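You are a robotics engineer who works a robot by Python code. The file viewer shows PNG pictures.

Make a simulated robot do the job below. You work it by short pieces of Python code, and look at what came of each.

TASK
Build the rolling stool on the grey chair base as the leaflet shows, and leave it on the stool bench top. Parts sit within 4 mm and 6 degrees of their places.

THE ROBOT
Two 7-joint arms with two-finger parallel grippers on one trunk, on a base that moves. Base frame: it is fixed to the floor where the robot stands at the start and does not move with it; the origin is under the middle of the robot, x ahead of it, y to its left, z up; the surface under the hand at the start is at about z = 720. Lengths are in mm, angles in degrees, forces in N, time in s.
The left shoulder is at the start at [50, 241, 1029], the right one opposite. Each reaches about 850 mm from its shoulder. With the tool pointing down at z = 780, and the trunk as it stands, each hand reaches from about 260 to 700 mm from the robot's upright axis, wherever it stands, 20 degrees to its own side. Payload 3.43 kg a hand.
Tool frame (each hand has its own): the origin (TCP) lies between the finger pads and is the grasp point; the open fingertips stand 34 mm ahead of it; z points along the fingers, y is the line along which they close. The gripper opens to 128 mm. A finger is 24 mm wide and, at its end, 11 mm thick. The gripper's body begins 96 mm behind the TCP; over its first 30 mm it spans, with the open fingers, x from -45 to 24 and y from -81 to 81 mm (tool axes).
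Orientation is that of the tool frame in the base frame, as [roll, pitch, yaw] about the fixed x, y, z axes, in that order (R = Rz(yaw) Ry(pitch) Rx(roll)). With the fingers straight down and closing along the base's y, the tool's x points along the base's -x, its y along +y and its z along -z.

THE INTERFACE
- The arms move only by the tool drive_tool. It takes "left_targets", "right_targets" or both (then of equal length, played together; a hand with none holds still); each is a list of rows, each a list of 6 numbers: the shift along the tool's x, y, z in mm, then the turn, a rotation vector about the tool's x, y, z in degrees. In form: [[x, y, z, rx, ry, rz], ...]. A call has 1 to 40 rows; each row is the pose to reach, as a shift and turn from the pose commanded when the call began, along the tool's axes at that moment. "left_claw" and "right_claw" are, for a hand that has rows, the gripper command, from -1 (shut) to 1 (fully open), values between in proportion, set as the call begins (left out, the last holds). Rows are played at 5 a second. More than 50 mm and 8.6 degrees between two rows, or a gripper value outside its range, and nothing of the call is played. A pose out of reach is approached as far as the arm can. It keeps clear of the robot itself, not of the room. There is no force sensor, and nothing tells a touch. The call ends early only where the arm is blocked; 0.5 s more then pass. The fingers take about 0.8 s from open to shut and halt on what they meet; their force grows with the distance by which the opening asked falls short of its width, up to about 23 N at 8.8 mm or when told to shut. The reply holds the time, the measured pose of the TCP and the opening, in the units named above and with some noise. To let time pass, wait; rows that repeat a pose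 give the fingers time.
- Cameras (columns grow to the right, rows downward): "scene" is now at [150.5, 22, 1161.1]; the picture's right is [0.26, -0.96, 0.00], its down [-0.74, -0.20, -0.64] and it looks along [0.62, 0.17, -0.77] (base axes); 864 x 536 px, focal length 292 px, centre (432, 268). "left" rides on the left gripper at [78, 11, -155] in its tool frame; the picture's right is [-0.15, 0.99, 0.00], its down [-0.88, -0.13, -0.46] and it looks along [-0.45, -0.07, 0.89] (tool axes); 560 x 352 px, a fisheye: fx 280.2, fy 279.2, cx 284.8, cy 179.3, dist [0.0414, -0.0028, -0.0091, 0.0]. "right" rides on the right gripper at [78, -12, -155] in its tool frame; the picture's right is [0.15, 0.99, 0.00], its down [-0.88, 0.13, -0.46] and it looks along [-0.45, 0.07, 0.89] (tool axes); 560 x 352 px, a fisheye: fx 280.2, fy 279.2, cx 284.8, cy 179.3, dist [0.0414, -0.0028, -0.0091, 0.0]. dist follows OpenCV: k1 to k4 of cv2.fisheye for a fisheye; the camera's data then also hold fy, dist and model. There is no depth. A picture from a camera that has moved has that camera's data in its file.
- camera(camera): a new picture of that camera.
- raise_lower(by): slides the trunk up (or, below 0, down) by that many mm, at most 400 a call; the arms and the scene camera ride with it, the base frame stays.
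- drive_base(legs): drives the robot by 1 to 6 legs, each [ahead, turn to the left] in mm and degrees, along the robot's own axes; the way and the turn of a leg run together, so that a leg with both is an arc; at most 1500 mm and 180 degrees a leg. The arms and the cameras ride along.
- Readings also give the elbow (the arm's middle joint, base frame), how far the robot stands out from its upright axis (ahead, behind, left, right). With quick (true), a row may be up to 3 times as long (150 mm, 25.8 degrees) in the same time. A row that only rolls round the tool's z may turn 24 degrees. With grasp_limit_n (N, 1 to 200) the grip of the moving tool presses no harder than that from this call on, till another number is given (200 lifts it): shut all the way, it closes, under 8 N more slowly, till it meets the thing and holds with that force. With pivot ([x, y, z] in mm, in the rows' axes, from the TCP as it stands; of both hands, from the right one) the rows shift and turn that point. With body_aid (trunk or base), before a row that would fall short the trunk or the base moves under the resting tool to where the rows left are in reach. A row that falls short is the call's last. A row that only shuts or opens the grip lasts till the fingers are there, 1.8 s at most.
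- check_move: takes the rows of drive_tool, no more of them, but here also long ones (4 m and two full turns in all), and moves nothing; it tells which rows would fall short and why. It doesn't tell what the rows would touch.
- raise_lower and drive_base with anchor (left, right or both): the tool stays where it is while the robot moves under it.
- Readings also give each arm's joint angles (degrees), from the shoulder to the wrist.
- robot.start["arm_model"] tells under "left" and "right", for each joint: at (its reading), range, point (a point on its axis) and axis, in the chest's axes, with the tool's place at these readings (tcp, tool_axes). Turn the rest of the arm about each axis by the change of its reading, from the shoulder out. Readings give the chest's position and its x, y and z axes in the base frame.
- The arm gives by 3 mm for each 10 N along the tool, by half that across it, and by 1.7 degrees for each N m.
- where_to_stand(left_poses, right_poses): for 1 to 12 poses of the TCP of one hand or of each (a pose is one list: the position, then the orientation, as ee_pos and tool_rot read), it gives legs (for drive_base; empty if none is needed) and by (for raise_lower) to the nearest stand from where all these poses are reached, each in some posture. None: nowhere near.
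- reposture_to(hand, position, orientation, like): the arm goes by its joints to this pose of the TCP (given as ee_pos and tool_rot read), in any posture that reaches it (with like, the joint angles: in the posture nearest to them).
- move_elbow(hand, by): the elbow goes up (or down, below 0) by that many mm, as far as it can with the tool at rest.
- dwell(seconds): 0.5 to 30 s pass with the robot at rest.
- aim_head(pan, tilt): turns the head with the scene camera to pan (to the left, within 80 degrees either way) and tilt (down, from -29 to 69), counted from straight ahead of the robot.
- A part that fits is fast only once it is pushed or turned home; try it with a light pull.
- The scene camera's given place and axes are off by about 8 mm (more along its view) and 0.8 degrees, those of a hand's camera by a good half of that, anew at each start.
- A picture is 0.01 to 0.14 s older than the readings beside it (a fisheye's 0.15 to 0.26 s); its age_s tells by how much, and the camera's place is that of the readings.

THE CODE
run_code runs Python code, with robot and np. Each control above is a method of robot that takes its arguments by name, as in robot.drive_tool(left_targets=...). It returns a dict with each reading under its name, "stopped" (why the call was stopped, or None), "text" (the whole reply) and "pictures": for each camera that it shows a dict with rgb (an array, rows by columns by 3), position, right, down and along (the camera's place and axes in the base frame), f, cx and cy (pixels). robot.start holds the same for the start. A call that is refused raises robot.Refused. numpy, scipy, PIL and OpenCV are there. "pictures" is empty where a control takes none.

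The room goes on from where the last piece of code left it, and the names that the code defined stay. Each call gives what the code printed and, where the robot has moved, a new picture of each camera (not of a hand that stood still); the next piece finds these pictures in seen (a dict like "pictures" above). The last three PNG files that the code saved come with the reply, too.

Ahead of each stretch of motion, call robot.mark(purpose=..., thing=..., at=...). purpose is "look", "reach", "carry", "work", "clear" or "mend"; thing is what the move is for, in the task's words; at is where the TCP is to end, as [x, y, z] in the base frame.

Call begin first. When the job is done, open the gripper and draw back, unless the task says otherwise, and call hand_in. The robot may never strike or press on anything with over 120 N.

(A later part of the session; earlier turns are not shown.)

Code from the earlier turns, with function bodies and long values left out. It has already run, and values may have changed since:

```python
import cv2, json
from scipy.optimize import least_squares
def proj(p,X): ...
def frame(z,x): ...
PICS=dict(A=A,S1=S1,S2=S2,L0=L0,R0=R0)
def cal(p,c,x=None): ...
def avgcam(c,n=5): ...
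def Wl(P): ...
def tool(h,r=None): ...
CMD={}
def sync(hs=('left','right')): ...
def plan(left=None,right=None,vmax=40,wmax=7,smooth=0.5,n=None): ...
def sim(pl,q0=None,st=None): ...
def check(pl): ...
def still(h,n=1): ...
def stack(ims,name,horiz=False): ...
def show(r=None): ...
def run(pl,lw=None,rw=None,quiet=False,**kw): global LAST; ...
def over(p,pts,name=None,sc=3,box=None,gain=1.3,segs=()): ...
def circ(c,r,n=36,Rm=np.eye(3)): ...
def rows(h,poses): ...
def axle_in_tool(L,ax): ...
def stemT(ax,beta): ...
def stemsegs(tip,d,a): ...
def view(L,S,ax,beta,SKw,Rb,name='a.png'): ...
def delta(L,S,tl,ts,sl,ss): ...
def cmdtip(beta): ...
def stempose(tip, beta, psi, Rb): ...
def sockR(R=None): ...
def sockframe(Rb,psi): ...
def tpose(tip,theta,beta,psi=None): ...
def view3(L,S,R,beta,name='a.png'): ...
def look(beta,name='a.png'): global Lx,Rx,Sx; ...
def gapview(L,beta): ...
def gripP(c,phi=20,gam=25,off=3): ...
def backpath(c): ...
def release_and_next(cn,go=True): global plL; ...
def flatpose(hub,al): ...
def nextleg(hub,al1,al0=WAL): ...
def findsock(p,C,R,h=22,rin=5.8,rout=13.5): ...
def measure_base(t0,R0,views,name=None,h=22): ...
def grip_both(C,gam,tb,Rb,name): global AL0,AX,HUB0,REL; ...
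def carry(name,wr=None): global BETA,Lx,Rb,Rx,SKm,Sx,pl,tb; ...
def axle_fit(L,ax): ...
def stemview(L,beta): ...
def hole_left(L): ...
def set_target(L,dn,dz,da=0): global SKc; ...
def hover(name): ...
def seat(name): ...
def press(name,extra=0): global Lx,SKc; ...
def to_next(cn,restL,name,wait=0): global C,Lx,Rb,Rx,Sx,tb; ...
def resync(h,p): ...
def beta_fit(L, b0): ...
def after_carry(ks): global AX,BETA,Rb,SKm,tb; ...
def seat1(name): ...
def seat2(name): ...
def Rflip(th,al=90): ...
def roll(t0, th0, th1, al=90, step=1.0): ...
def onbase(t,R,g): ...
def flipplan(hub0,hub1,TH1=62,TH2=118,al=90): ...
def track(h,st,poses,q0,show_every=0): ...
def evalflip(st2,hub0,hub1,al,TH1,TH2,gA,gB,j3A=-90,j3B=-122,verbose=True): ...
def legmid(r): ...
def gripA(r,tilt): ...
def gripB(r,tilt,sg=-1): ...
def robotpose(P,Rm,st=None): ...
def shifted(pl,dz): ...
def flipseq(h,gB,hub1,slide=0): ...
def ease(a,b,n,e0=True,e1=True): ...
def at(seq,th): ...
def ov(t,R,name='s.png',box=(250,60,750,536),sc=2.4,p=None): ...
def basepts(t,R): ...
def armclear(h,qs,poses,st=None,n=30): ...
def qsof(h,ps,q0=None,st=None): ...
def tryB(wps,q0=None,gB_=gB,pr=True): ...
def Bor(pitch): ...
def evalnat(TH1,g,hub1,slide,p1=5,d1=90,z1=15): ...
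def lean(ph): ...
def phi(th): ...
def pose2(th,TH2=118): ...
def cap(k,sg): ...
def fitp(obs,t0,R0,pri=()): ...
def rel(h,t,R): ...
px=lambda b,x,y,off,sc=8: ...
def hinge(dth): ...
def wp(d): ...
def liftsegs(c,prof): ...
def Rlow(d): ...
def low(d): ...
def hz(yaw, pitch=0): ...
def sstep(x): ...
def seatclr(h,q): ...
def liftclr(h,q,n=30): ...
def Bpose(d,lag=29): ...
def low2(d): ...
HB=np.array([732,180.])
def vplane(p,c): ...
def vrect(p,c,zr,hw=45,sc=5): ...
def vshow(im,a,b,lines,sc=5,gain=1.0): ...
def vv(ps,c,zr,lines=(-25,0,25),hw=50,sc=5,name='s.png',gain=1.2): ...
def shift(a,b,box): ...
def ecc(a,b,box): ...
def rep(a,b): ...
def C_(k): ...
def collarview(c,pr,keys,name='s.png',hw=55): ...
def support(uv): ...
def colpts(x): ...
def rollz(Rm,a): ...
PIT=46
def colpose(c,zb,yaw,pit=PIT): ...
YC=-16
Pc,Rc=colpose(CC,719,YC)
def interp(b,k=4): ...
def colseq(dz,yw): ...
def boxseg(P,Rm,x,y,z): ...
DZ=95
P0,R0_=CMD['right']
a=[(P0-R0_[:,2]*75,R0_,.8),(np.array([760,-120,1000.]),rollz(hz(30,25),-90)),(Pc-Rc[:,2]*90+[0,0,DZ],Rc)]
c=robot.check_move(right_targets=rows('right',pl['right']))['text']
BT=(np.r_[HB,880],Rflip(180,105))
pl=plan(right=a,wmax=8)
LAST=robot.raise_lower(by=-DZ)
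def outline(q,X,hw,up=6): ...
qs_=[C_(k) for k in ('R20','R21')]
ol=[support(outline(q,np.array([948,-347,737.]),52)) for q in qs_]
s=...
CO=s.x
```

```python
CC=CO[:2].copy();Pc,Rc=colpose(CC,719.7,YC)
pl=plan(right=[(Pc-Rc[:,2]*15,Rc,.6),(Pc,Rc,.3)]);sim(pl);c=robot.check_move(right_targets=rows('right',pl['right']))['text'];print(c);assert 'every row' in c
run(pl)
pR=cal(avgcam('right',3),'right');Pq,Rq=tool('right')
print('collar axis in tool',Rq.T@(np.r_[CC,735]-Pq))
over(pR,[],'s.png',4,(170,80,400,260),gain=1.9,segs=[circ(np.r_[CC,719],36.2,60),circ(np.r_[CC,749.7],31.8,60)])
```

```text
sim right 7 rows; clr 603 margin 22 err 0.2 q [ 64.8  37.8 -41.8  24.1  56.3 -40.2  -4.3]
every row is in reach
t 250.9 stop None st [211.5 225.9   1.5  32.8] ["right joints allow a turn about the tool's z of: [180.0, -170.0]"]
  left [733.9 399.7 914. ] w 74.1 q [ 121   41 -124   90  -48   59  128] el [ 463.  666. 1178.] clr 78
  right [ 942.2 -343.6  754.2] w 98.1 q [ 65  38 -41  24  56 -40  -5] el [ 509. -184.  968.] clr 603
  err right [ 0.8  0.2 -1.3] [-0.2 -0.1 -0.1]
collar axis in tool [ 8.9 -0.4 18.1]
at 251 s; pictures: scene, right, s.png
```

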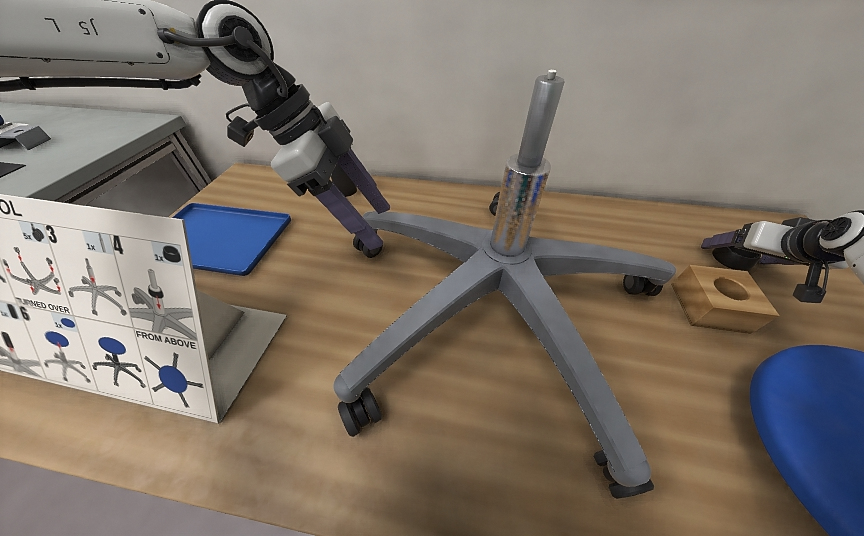

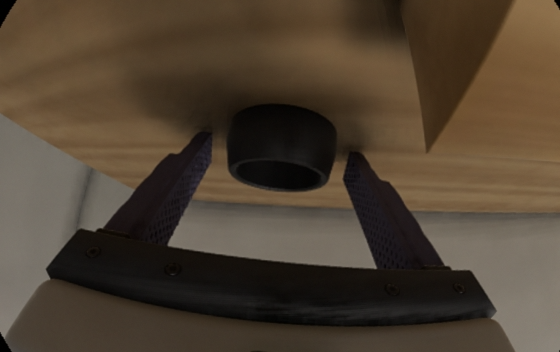

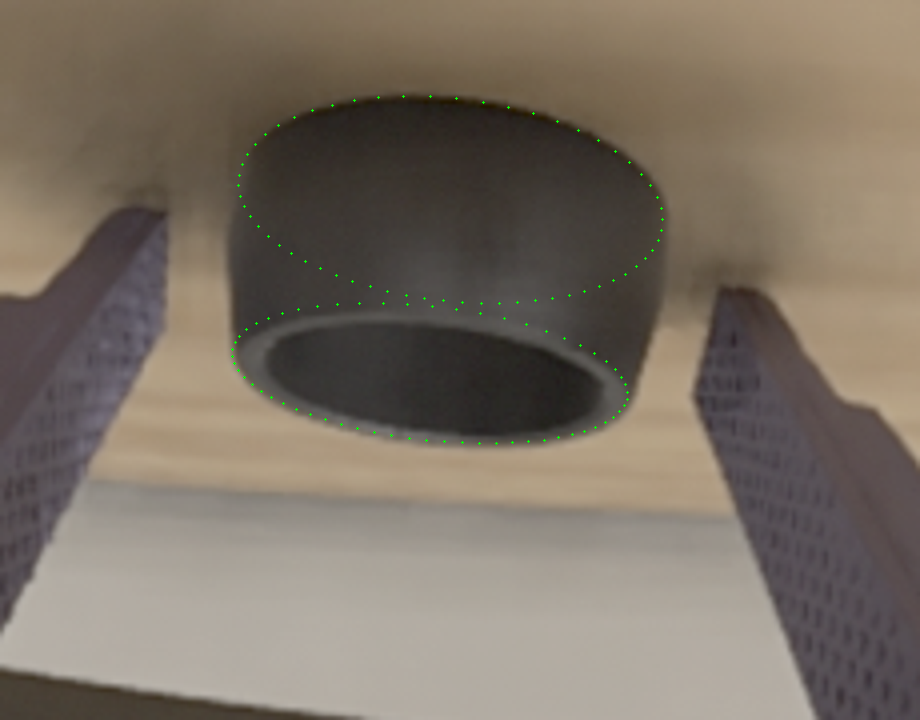

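```python
PICS['R22']=pR;COLT0=(Rq.T@(np.r_[CC,719]-Pq),Rq.T@np.array([0,0,1.]))
robot.mark(purpose='carry',thing='collar',at=Wl(colpose(HB,880,70)[0]))
run({'right':still('right',1)},rw=0,quiet=True);print(LAST['right_grip_width']);assert 64<LAST['right_grip_width']<75
run(plan(right=[(Pc+[-12,4,70],Rc,.6)]))
pR=cal(avgcam('right',3),'right');Pq,Rq=tool('right')
def ringT(h,o,a,prof,P=None,Rm=None):
    if P is None: P,Rm=tool(h)
    F=frame(Rm@a,np.cross(Rm@a,Rm[:,1]));return [circ(P+Rm@(o+a*z),r,60,F) for r,z in prof]
over(pR,[],'s.png',4,(170,80,400,260),gain=1.9,segs=ringT('right',*COLT0,[(36.2,0),(31.8,30.7)]))
```

```text
70.7
t 253.6 stop None st [211.5 225.9   1.5  32.8] ["right joints allow a turn about the tool's z of: [210.0, -180.0]"]
  left [733.5 400.1 914.1] w 74.1 q [ 121   41 -124   90  -48   59  128] el [ 465.  666. 1176.] clr 78
  right [ 929.8 -340.8  824.2] w 70.7 q [ 63  46 -41  44  52 -52   7] el [ 479. -223.  975.] clr 603
  err right [ 0.5 -1.  -1.3] [-0.1  0.  -0. ]
at 254 s; pictures: scene, right, s.png
```

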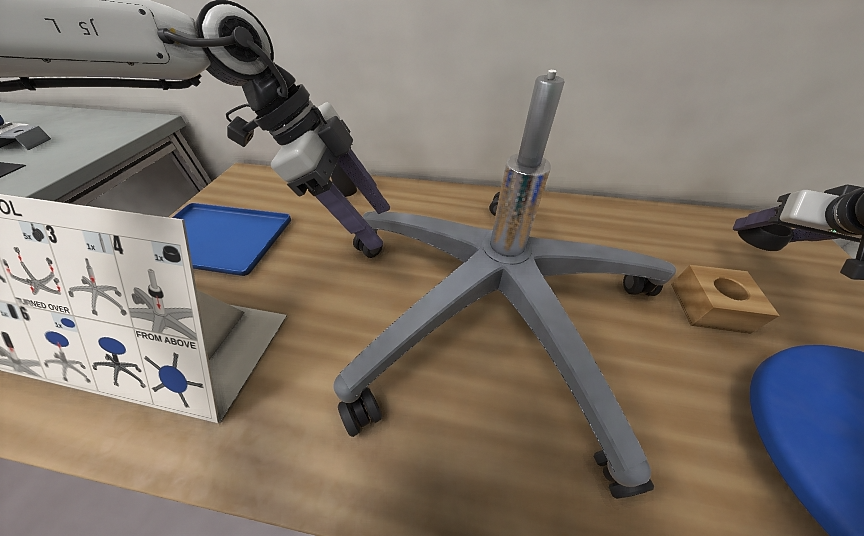

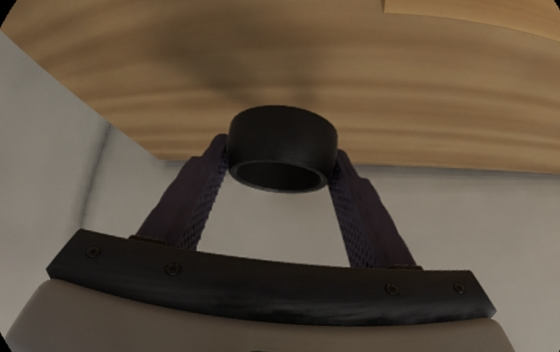

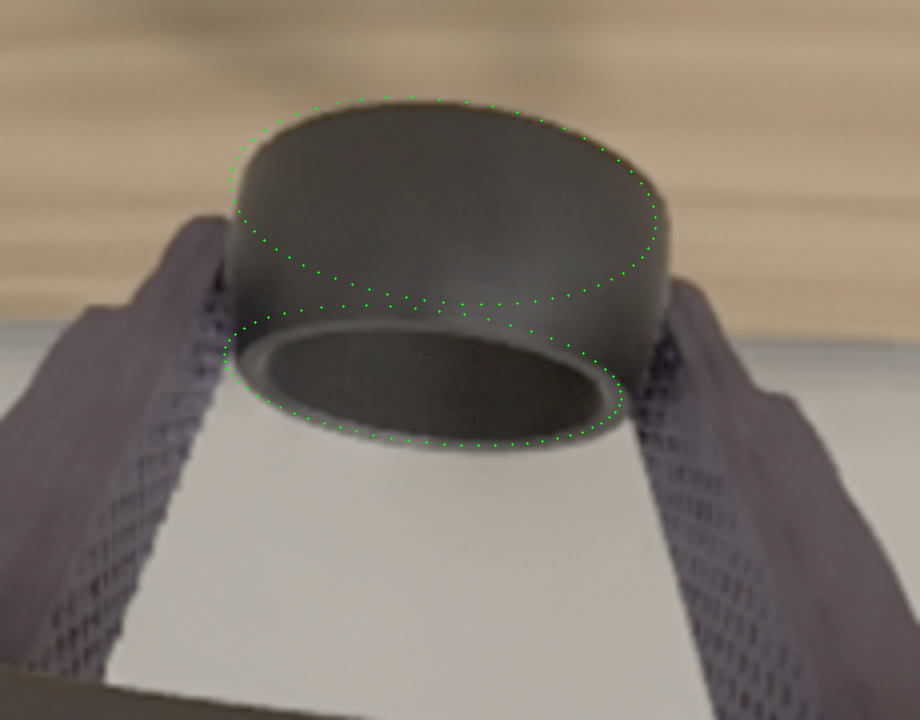

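```python
PICS['R23']=pR
pS=C_('S21');LH=np.array([732.5,180.8])
over(pS,[np.r_[LH,1111]],'s.png',4,(470,55,590,275),gain=1.3,segs=[circ(np.r_[LH,z],r,48) for r,z in [(26.4,879.5),(26.4,1015),(14,1015),(14,1102)]])
YP=72
def cpose(c,zb,yaw=YP):
    Rm=rollz(hz(yaw,PIT),180);return np.r_[c,zb]-Rm@COLT0[0],Rm
print(COLT0,cpose(LH,1135)[1]@COLT0[1])
pl=plan(right=[(np.array([850,-170,1050.]),cpose(LH,0,15)[1]),cpose(LH+[15,-70],1138,58),cpose(LH,1138),(*cpose(LH,1110),.6),(*cpose(LH,1030),.5)],vmax=42);sim(pl);check(pl)
for P,Rm in pl['right']: X=P+Rm@COLT0[0];print((round(np.hypot(*(X[:2]-LH))),round(X[2])),end=' ')
qs=qsof('right',pl['right']);print(armclear('right',qs,[BT]*40).min(),[round(seatclr('right',q)) for q in qs[::3]])
```

```text
(array([20. , -0.4, 29.6]), array([-0.7, -0. , -0.7])) [0. 0. 1.]
 sim right 24 rows; clr 375 margin 14 err 0.1 q [ 78.1  28.3 -37.4  93.2  89.1 -93.7 -10.9]
 check: every row is in reach
(557, 795) (536, 819) (510, 850) (483, 882) (456, 914) (428, 947) (401, 979) (374, 1008) (338, 1028) (298, 1044) (259, 1061) (220, 1077) (182, 1092) (143, 1108) (104, 1124) (66, 1136) (32, 1138) (5, 1132) (0, 1111) (0, 1089) (0, 1068) (0, 1048) (0, 1033) (0, 1030) 147.0 [77, 130, 158, 179, 201, 231, 222, 172]
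at 254 s; pictures: scene, s.png
```

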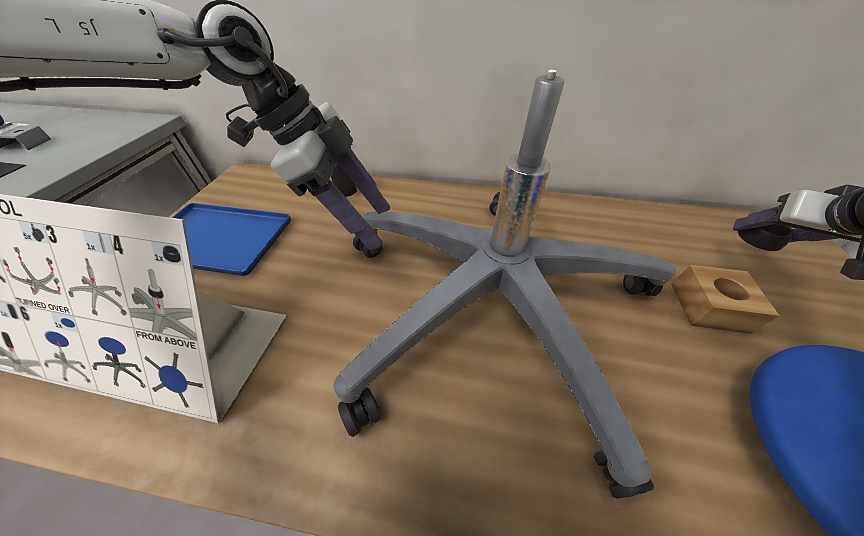

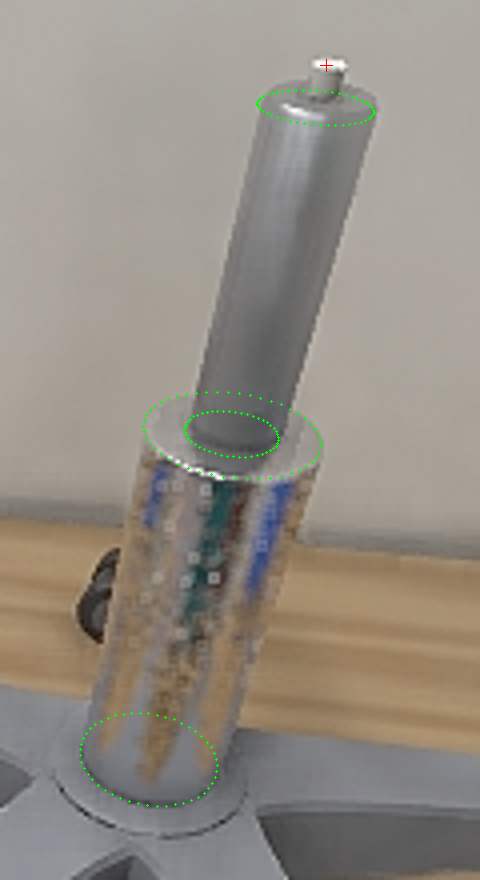

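```python
run(pl)
pS=cal(avgcam('scene',4),'scene');pR=cal(avgcam('right',4),'right');PICS['S24']=pS;PICS['R24']=pR
Pq,Rq=tool('right');sg=[circ(np.r_[LH,z],r,48) for r,z in [(26.4,1015.5),(14,1104)]]+ringT('right',*COLT0,[(36.2,0),(31.8,30.7)])
stack([over(pS,[],None,6,(485,90,590,210),gain=1.5,segs=sg),over(pR,[],None,3.6,(190,30,380,230),gain=1.5,segs=sg)],'s.png',True)
```

```text
t 258.7 stop None st [211.5 225.9   1.5  32.4] ["right joints allow a turn about the tool's z of: [180.0, -160.0]"]
  left [733.5 400.2 914.1] w 74.1 q [ 121   41 -124   90  -48   59  128] el [ 465.  666. 1176.] clr 78
  right [ 730.4  175.5 1061.6] w 70.7 q [ 78  29 -38  94  90 -93 -11] el [ 546. -145. 1020.] clr 376
  err right [ 0.2  0.4 -3.6] [-0.2 -0.1  0.3]
at 259 s; pictures: scene, right, s.png
```

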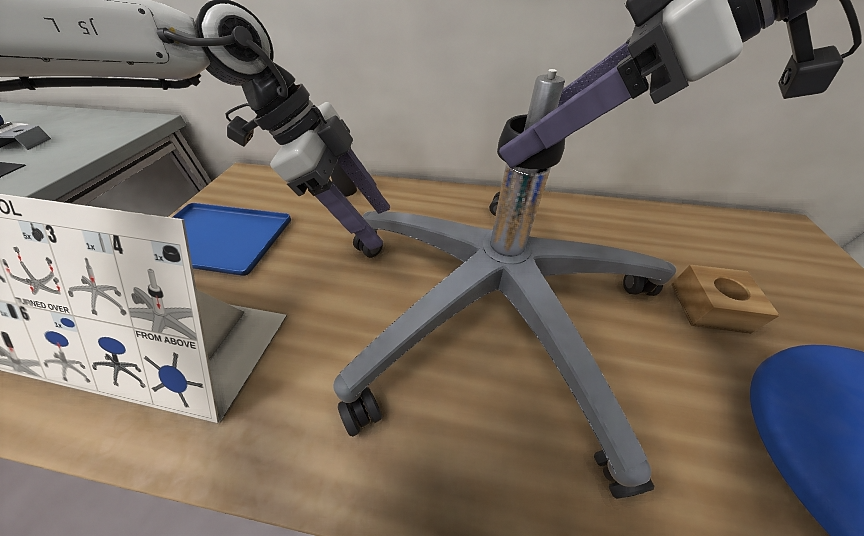

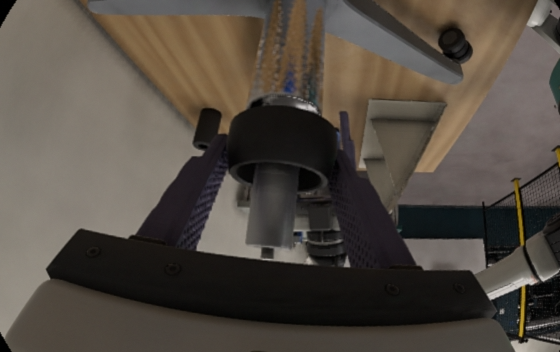

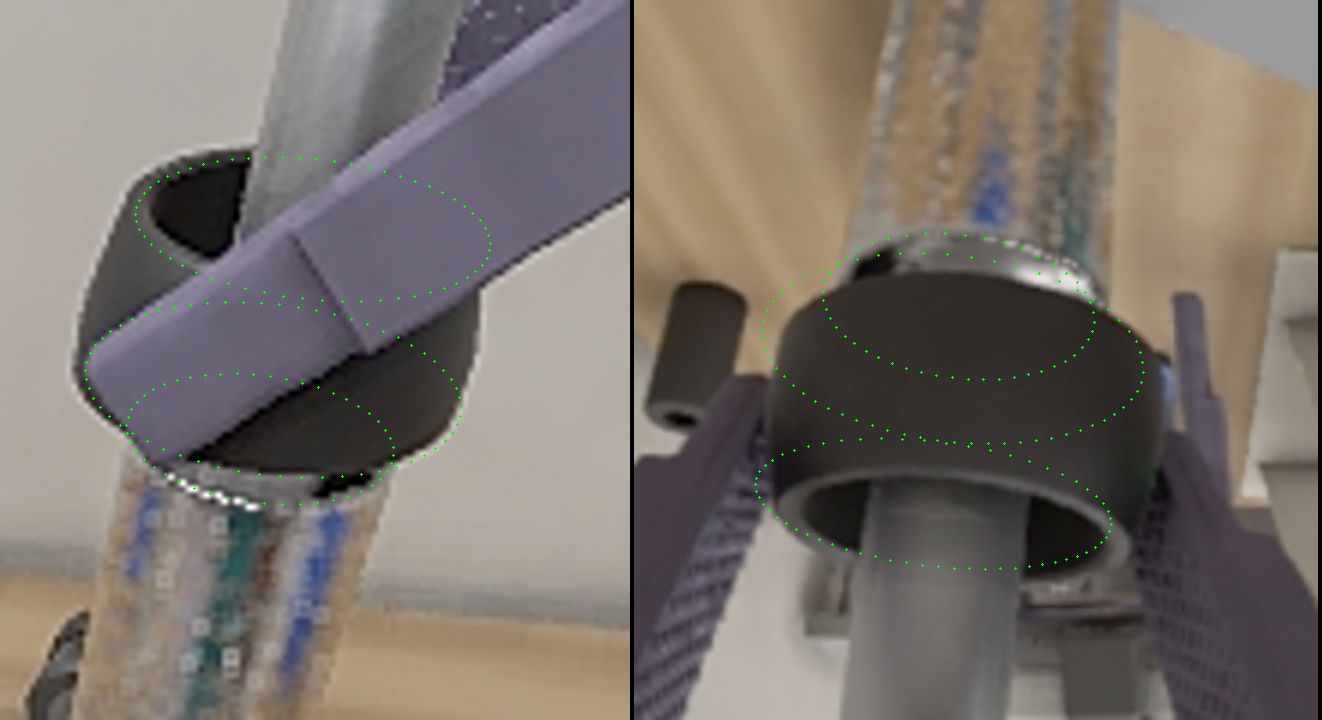

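```python
print(vplane(pS,LH)[0],vplane(pR,LH)[0])
vv((pS,pR),LH,(965,1095),lines=(-36,-26.4,0,26.4,36),hw=50,sc=7,gain=1.8)
```

```text
[-0.2 -1.   0. ] [ 1.  -0.3  0. ]
at 259 s; pictures: s.png
```

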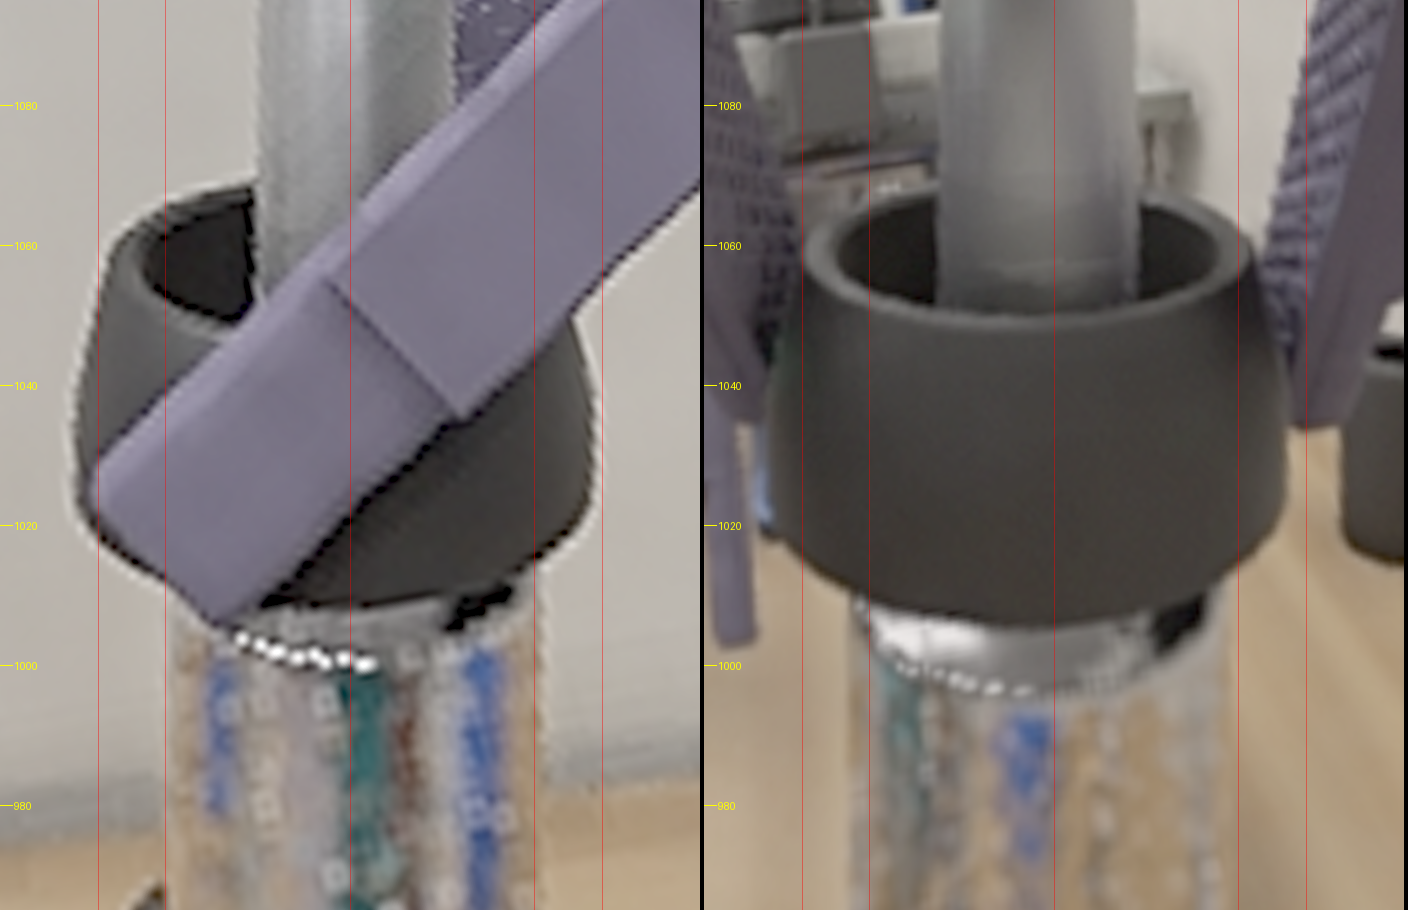

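```python
Pq,Rq=CMD['right'];Pn=Pq+[0.6,-2.9,-8]
run({'right':[(Pq+[0.4,-2,-3],Rq),(Pn+[0,0,1],Rq),(Pn,Rq)]})
pS=cal(avgcam('scene',4),'scene');pR=cal(avgcam('right',4),'right')
vv((pS,pR),LH,(965,1095),lines=(-36,-26.4,0,26.4,36),hw=50,sc=7,gain=1.8)
```

```text
t 259.6 stop None st [211.5 225.9   1.5  32.1] ["right joints allow a turn about the tool's z of: [180.0, -160.0]"]
  left [733.5 400.2 914.1] w 74.1 q [ 121   41 -124   90  -48   59  128] el [ 465.  666. 1176.] clr 78
  right [ 729.2  171.5 1054. ] w 70.7 q [ 77  30 -38  94  90 -93 -12] el [ 545. -148. 1013.] clr 377
  err right [-1.6 -0.7 -3.2] [-0.2 -0.   0.4]
at 260 s; pictures: scene, right, s.png
```

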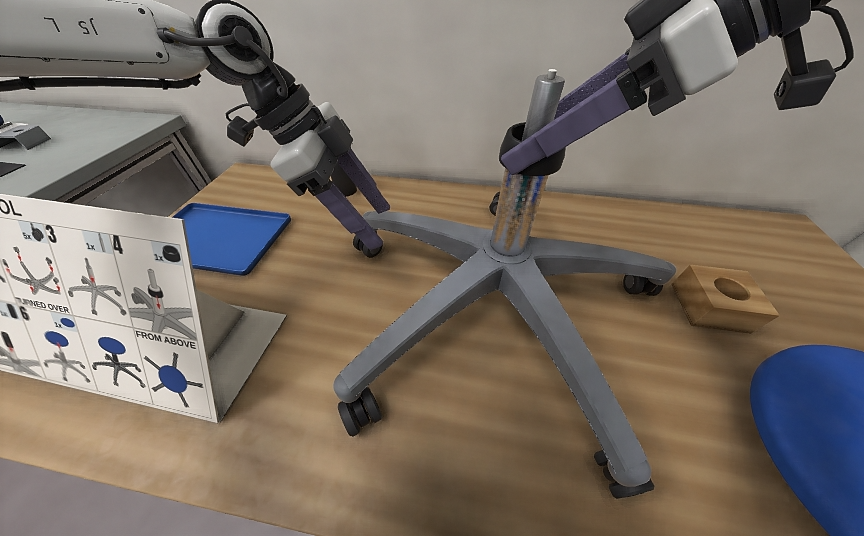

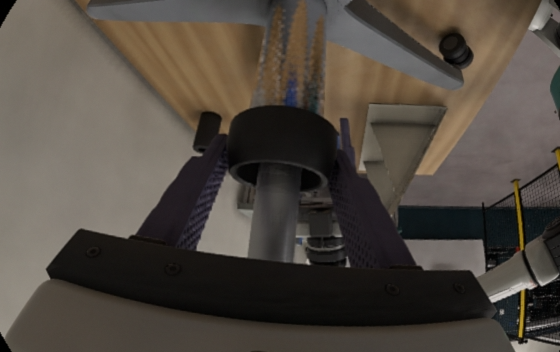

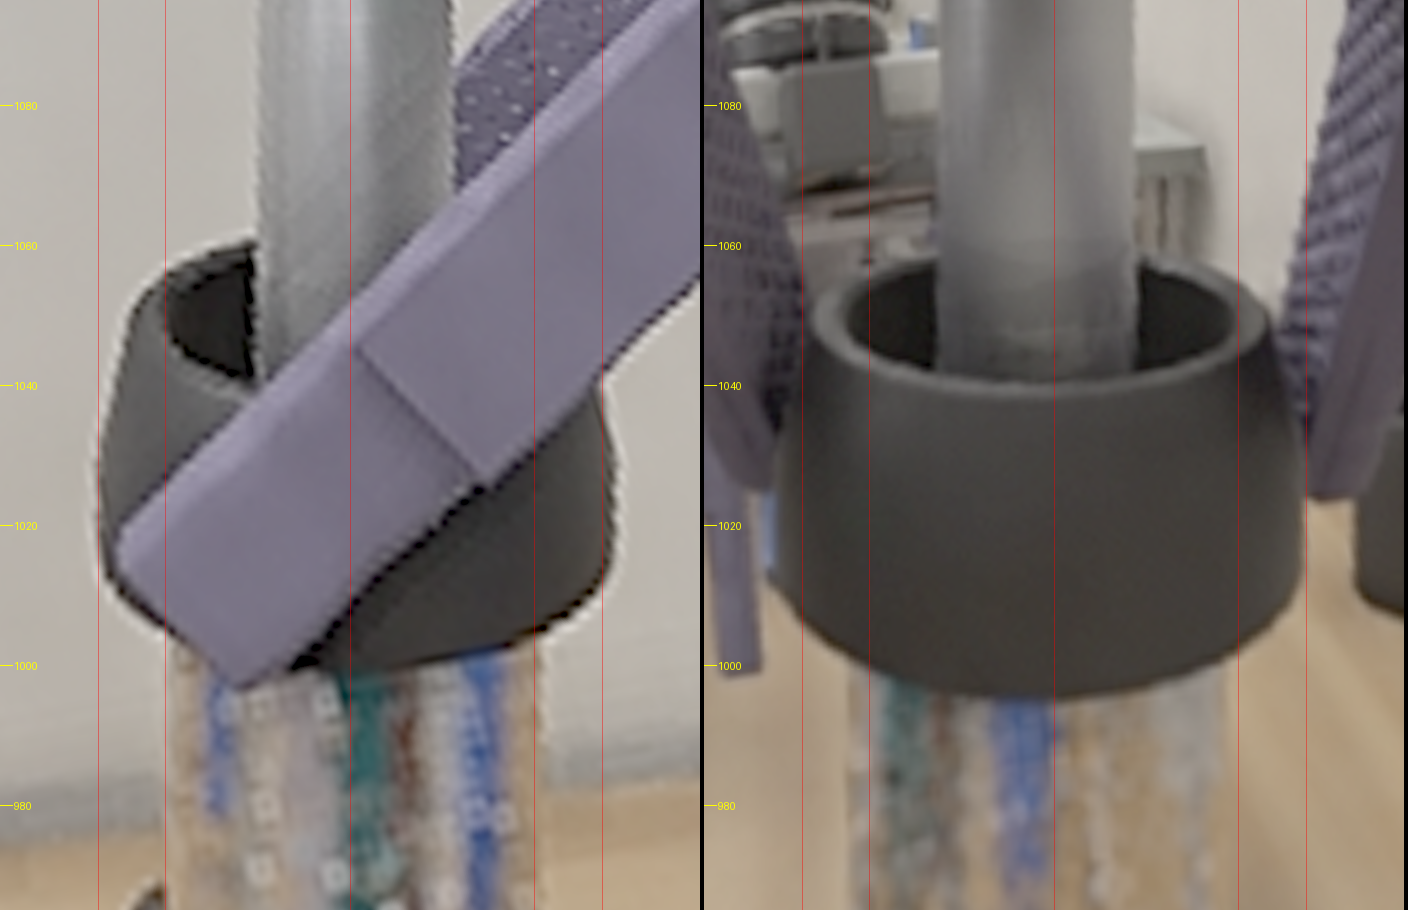

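```python
Pq,Rq=CMD['right'];Pn=Pq+[-0.3,0.1,0]
run({'right':[(Pn-[0,0,d],Rq) for d in (2,4.5,7.5,11,14,16)]})
pS=cal(avgcam('scene',3),'scene');pR=cal(avgcam('right',3),'right')
vv((pS,pR),LH,(945,1075),lines=(-36,-26.4,0,26.4,36),hw=50,sc=7,gain=1.8)
```

```text
t 261.2 stop None st [211.5 225.9   1.5  32.1] ["right joints allow a turn about the tool's z of: [180.0, -160.0]"]
  left [733.5 400.1 914.1] w 74.1 q [ 121   41 -124   90  -48   59  128] el [ 465.  666. 1176.] clr 78
  right [ 729.8  171.7 1037.2] w 70.7 q [ 74  31 -38  96  89 -91 -12] el [ 542. -154. 1003.] clr 375
  err right [-0.7 -0.5 -4. ] [-0.2 -0.   0.4]
at 261 s; pictures: scene, right, s.png
```

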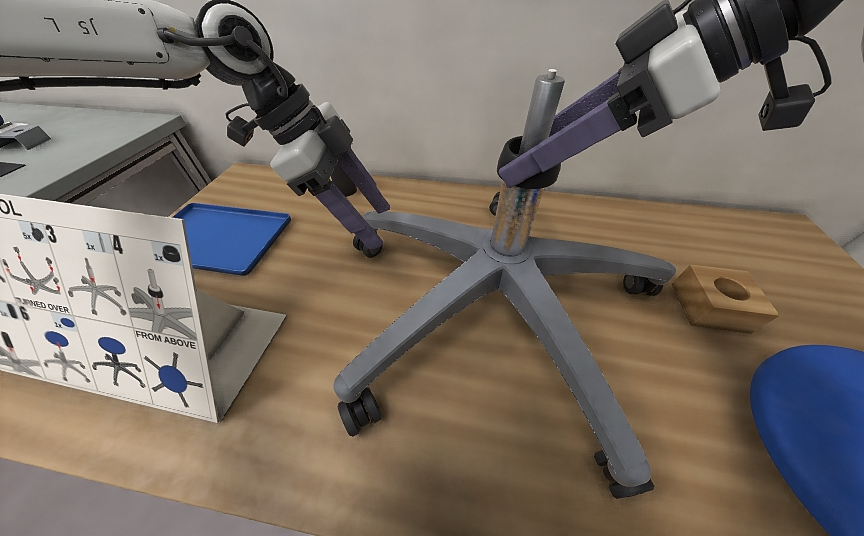

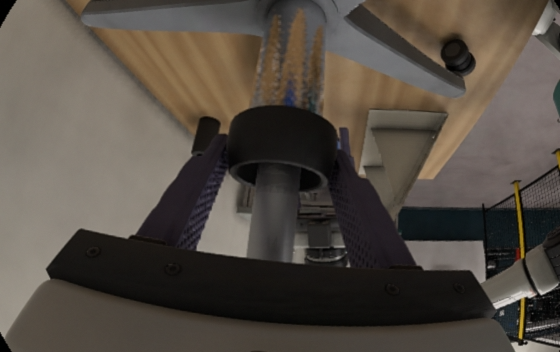

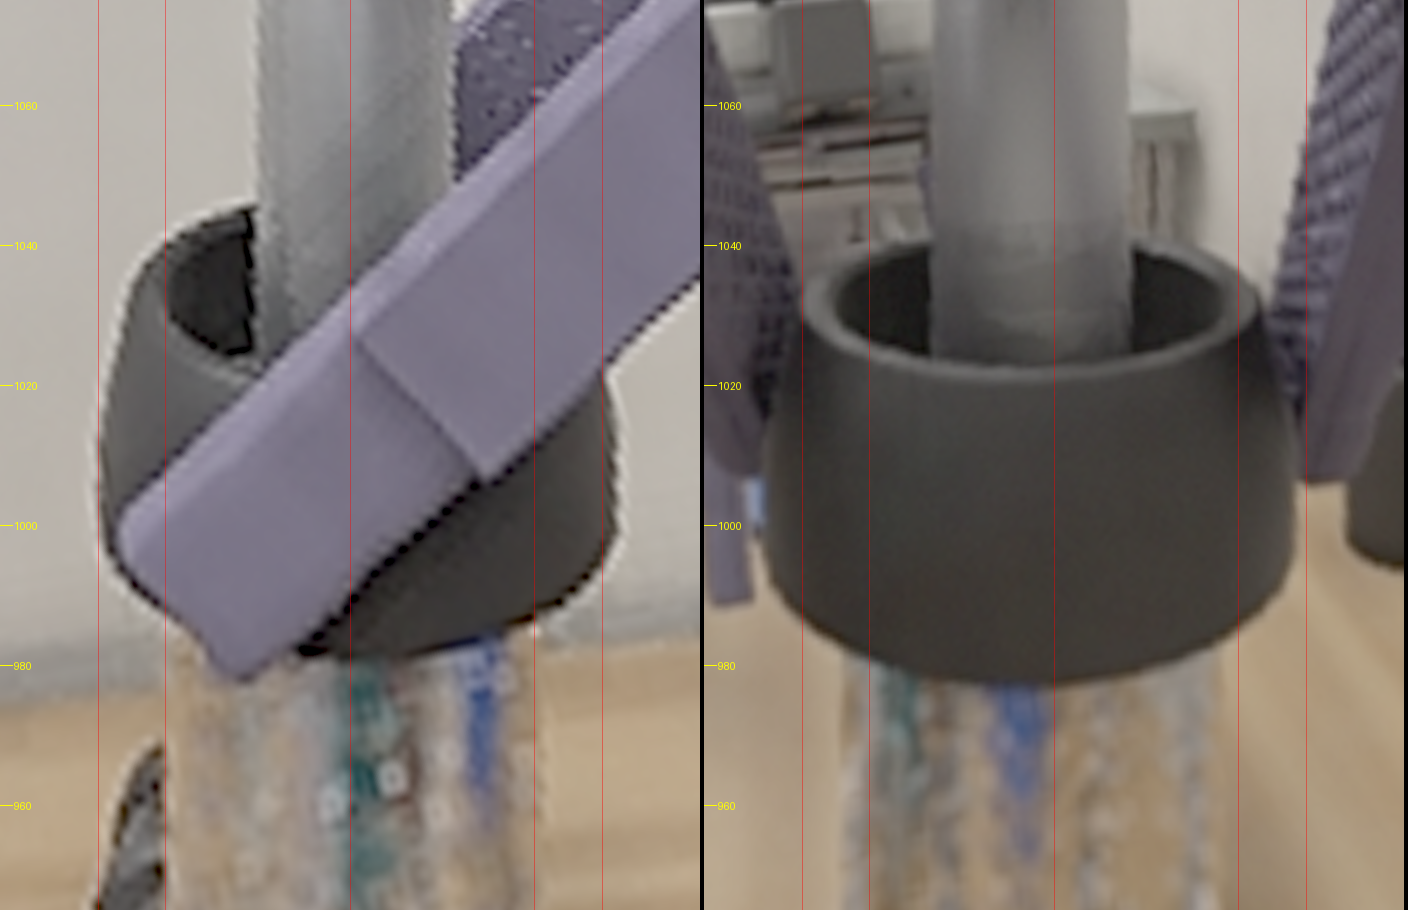

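```python
Pq,Rq=CMD['right']
pl={'right':[(Pq-[0,0,d],Rq) for d in ease(0,117,11)]};sim(pl);qs=qsof('right',pl['right']);print(armclear('right',qs,[BT]*40,n=29).min(),round(seatclr('right',qs[-1])))
c=robot.check_move(right_targets=rows('right',pl['right']))['text'];print(c);assert 'every row' in c
run(pl)
pS=cal(avgcam('scene',3),'scene');pR=cal(avgcam('right',3),'right');PICS['S25']=pS;PICS['R25']=pR
vv((pS,pR),LH,(830,960),lines=(0,),hw=50,sc=7,gain=1.8)
```

```text
sim right 11 rows; clr 369 margin 24 err 0.2 q [ 59.2  34.6 -40.9 102.1  82.3 -80.6 -17.5]
82.0 77
every row is in reach
t 263.8 stop None st [211.5 225.9   1.5  30.4] ["right joints allow a turn about the tool's z of: [190.0, -150.0]"]
  left [733.6 400.2 914.1] w 74.1 q [ 121   41 -124   90  -48   59  128] el [ 464.  665. 1174.] clr 78
  right [728.7 171.7 920.3] w 70.7 q [ 60  36 -42 103  83 -80 -18] el [ 504. -178.  942.] clr 371
  err right [-1.8 -0.5 -3.9] [-0.2 -0.1  0.3]
at 264 s; pictures: scene, right, s.png
```

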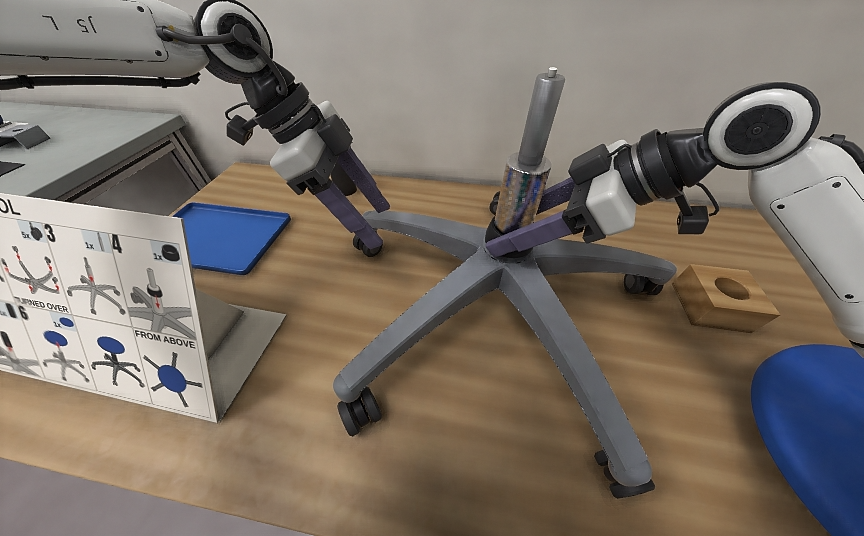

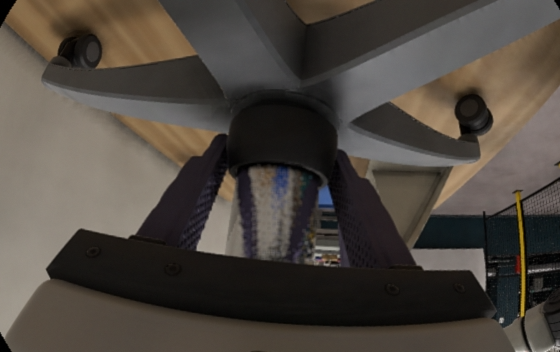

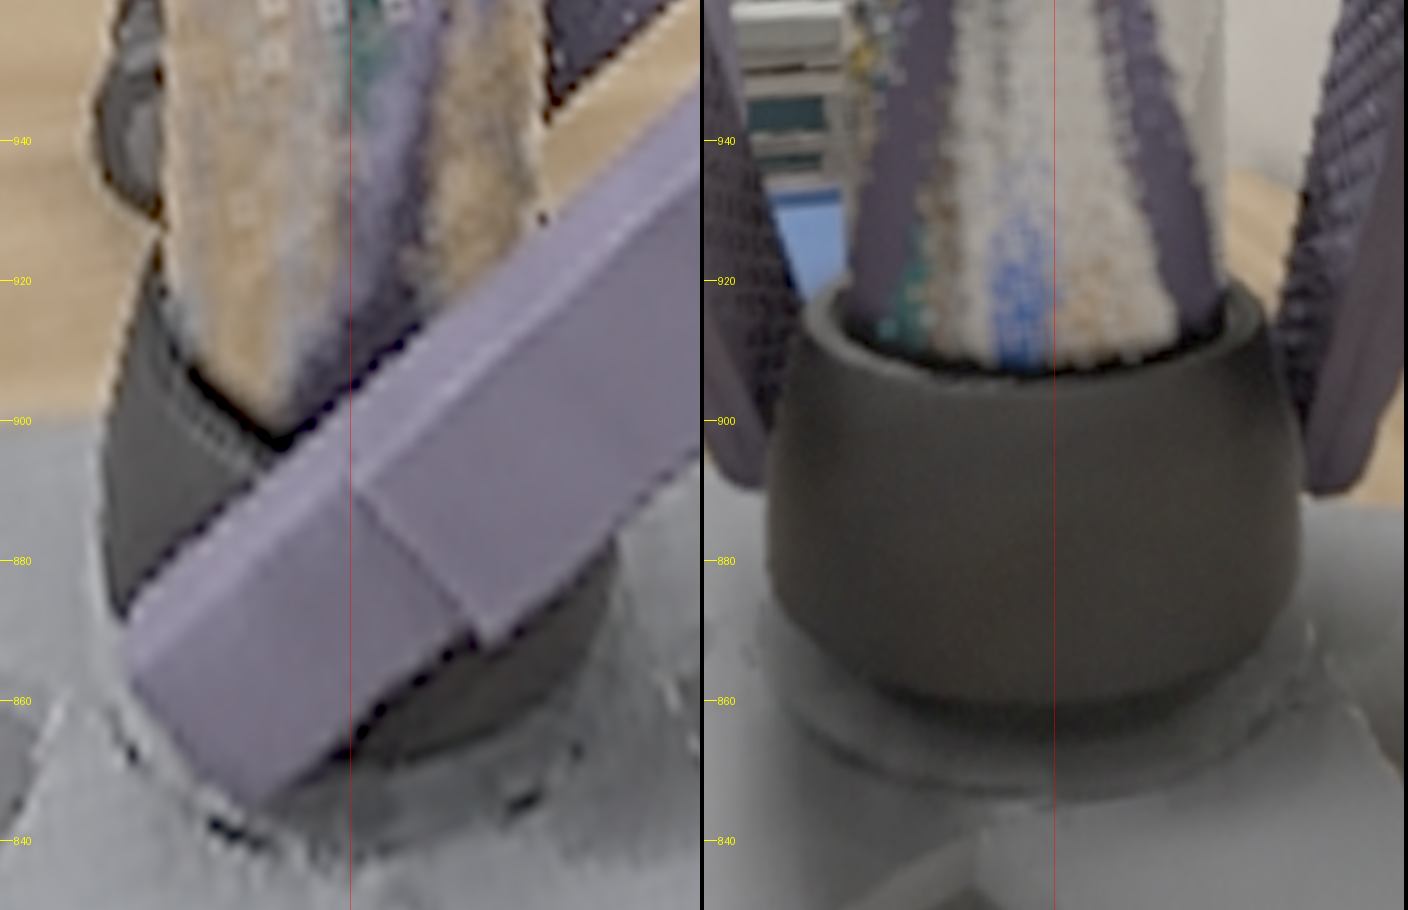

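```python
Pq,Rq=CMD['right'];ZC0=Pq[2]
robot.mark(purpose='work',thing='collar (press it home)',at=Wl(Pq-[0,0,10]))
run({'right':[(Pq-[0,0,d],Rq) for d in (3,7,11,14.5,17,17.5)]})
pS=cal(avgcam('scene',3),'scene');pR=cal(avgcam('right',4),'right');PICS['S26']=pS;PICS['R26']=pR
vv((pS,pR),LH,(830,960),lines=(0,),hw=50,sc=7,gain=1.8)
print('hub in hand cam',ecc(PICS['R25'],pR,(230,30,340,88)),'collar',ecc(PICS['R25'],pR,(235,150,330,168)))
```

```text
t 265.2 stop None st [211.5 225.9   1.5  30.9] ["right joints allow a turn about the tool's z of: [190.0, -150.0]"]
  left [732.  400.9 913.3] w 74.1 q [ 121   41 -124   90  -48   59  128] el [ 464.  665. 1174.] clr 78
  right [728.5 171.2 914.3] w 70.7 q [ 58  36 -42 103  83 -78 -19] el [ 497. -180.  934.] clr 371
  err right [-2.  -1.   7.6] [ 0.8 -0.6  0.2]
hub in hand cam [-0.15, 9.08] collar [-0.72, 0.54]
at 265 s; pictures: scene, right, s.png
```

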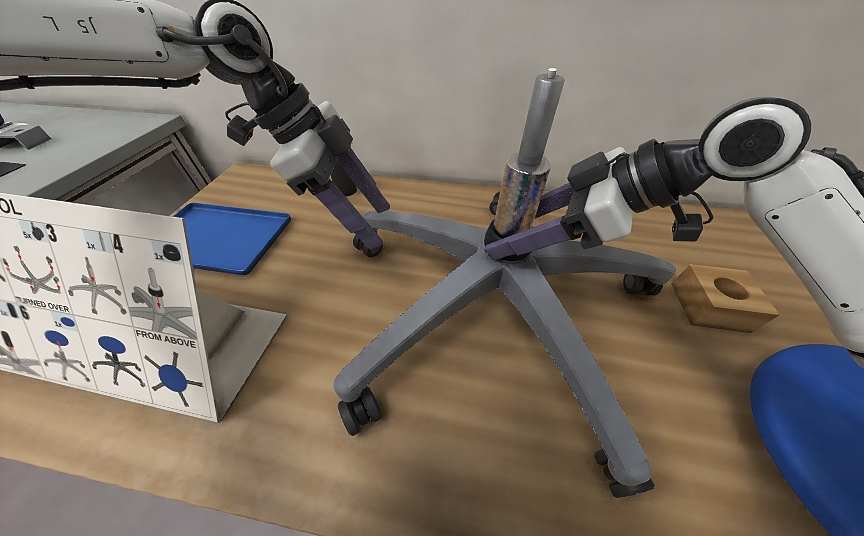

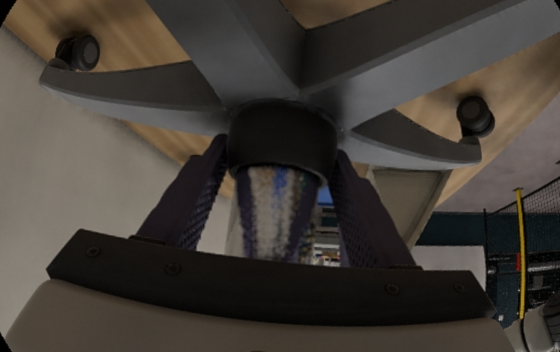

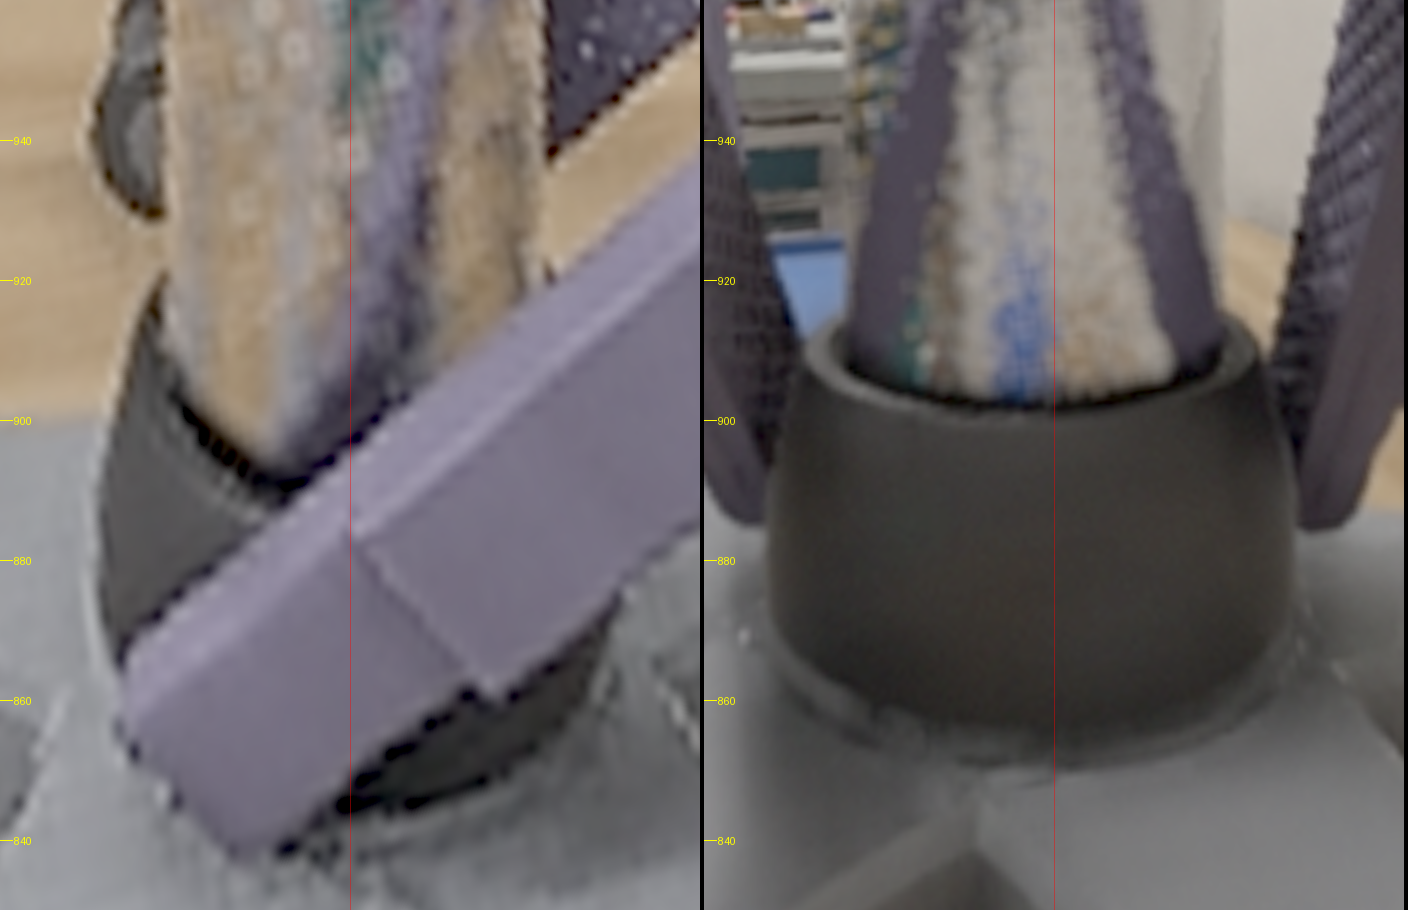

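```python
robot.mark(purpose='work',thing='collar (light pull)',at=Wl(Pq-[0,0,7]))
run({'right':[(Pq-[0,0,d],Rq) for d in (13,7.5,4,3.2)]})
pS=cal(avgcam('scene',3),'scene');pR=cal(avgcam('right',4),'right');PICS['S27']=pS;PICS['R27']=pR
vv((pS,pR),LH,(830,960),lines=(0,),hw=50,sc=7,gain=1.8)
print('hub in hand cam',ecc(PICS['R25'],pR,(230,30,340,88)),'collar',ecc(PICS['R25'],pR,(235,150,330,168)))
```

```text
t 266.3 stop None st [211.5 225.9   1.5  30.8] ["right joints allow a turn about the tool's z of: [190.0, -150.0]"]
  left [734.5 400.  913.9] w 74.1 q [ 121   41 -124   90  -48   59  128] el [ 464.  665. 1174.] clr 78
  right [729.3 171.3 916.4] w 70.7 q [ 59  36 -42 102  83 -79 -18] el [ 504. -174.  938.] clr 371
  err right [-1.3 -0.9 -4.6] [-0.2 -0.   0.3]
hub in hand cam [0.03, 7.53] collar [-0.52, 0.59]
at 266 s; pictures: scene, s.png
```

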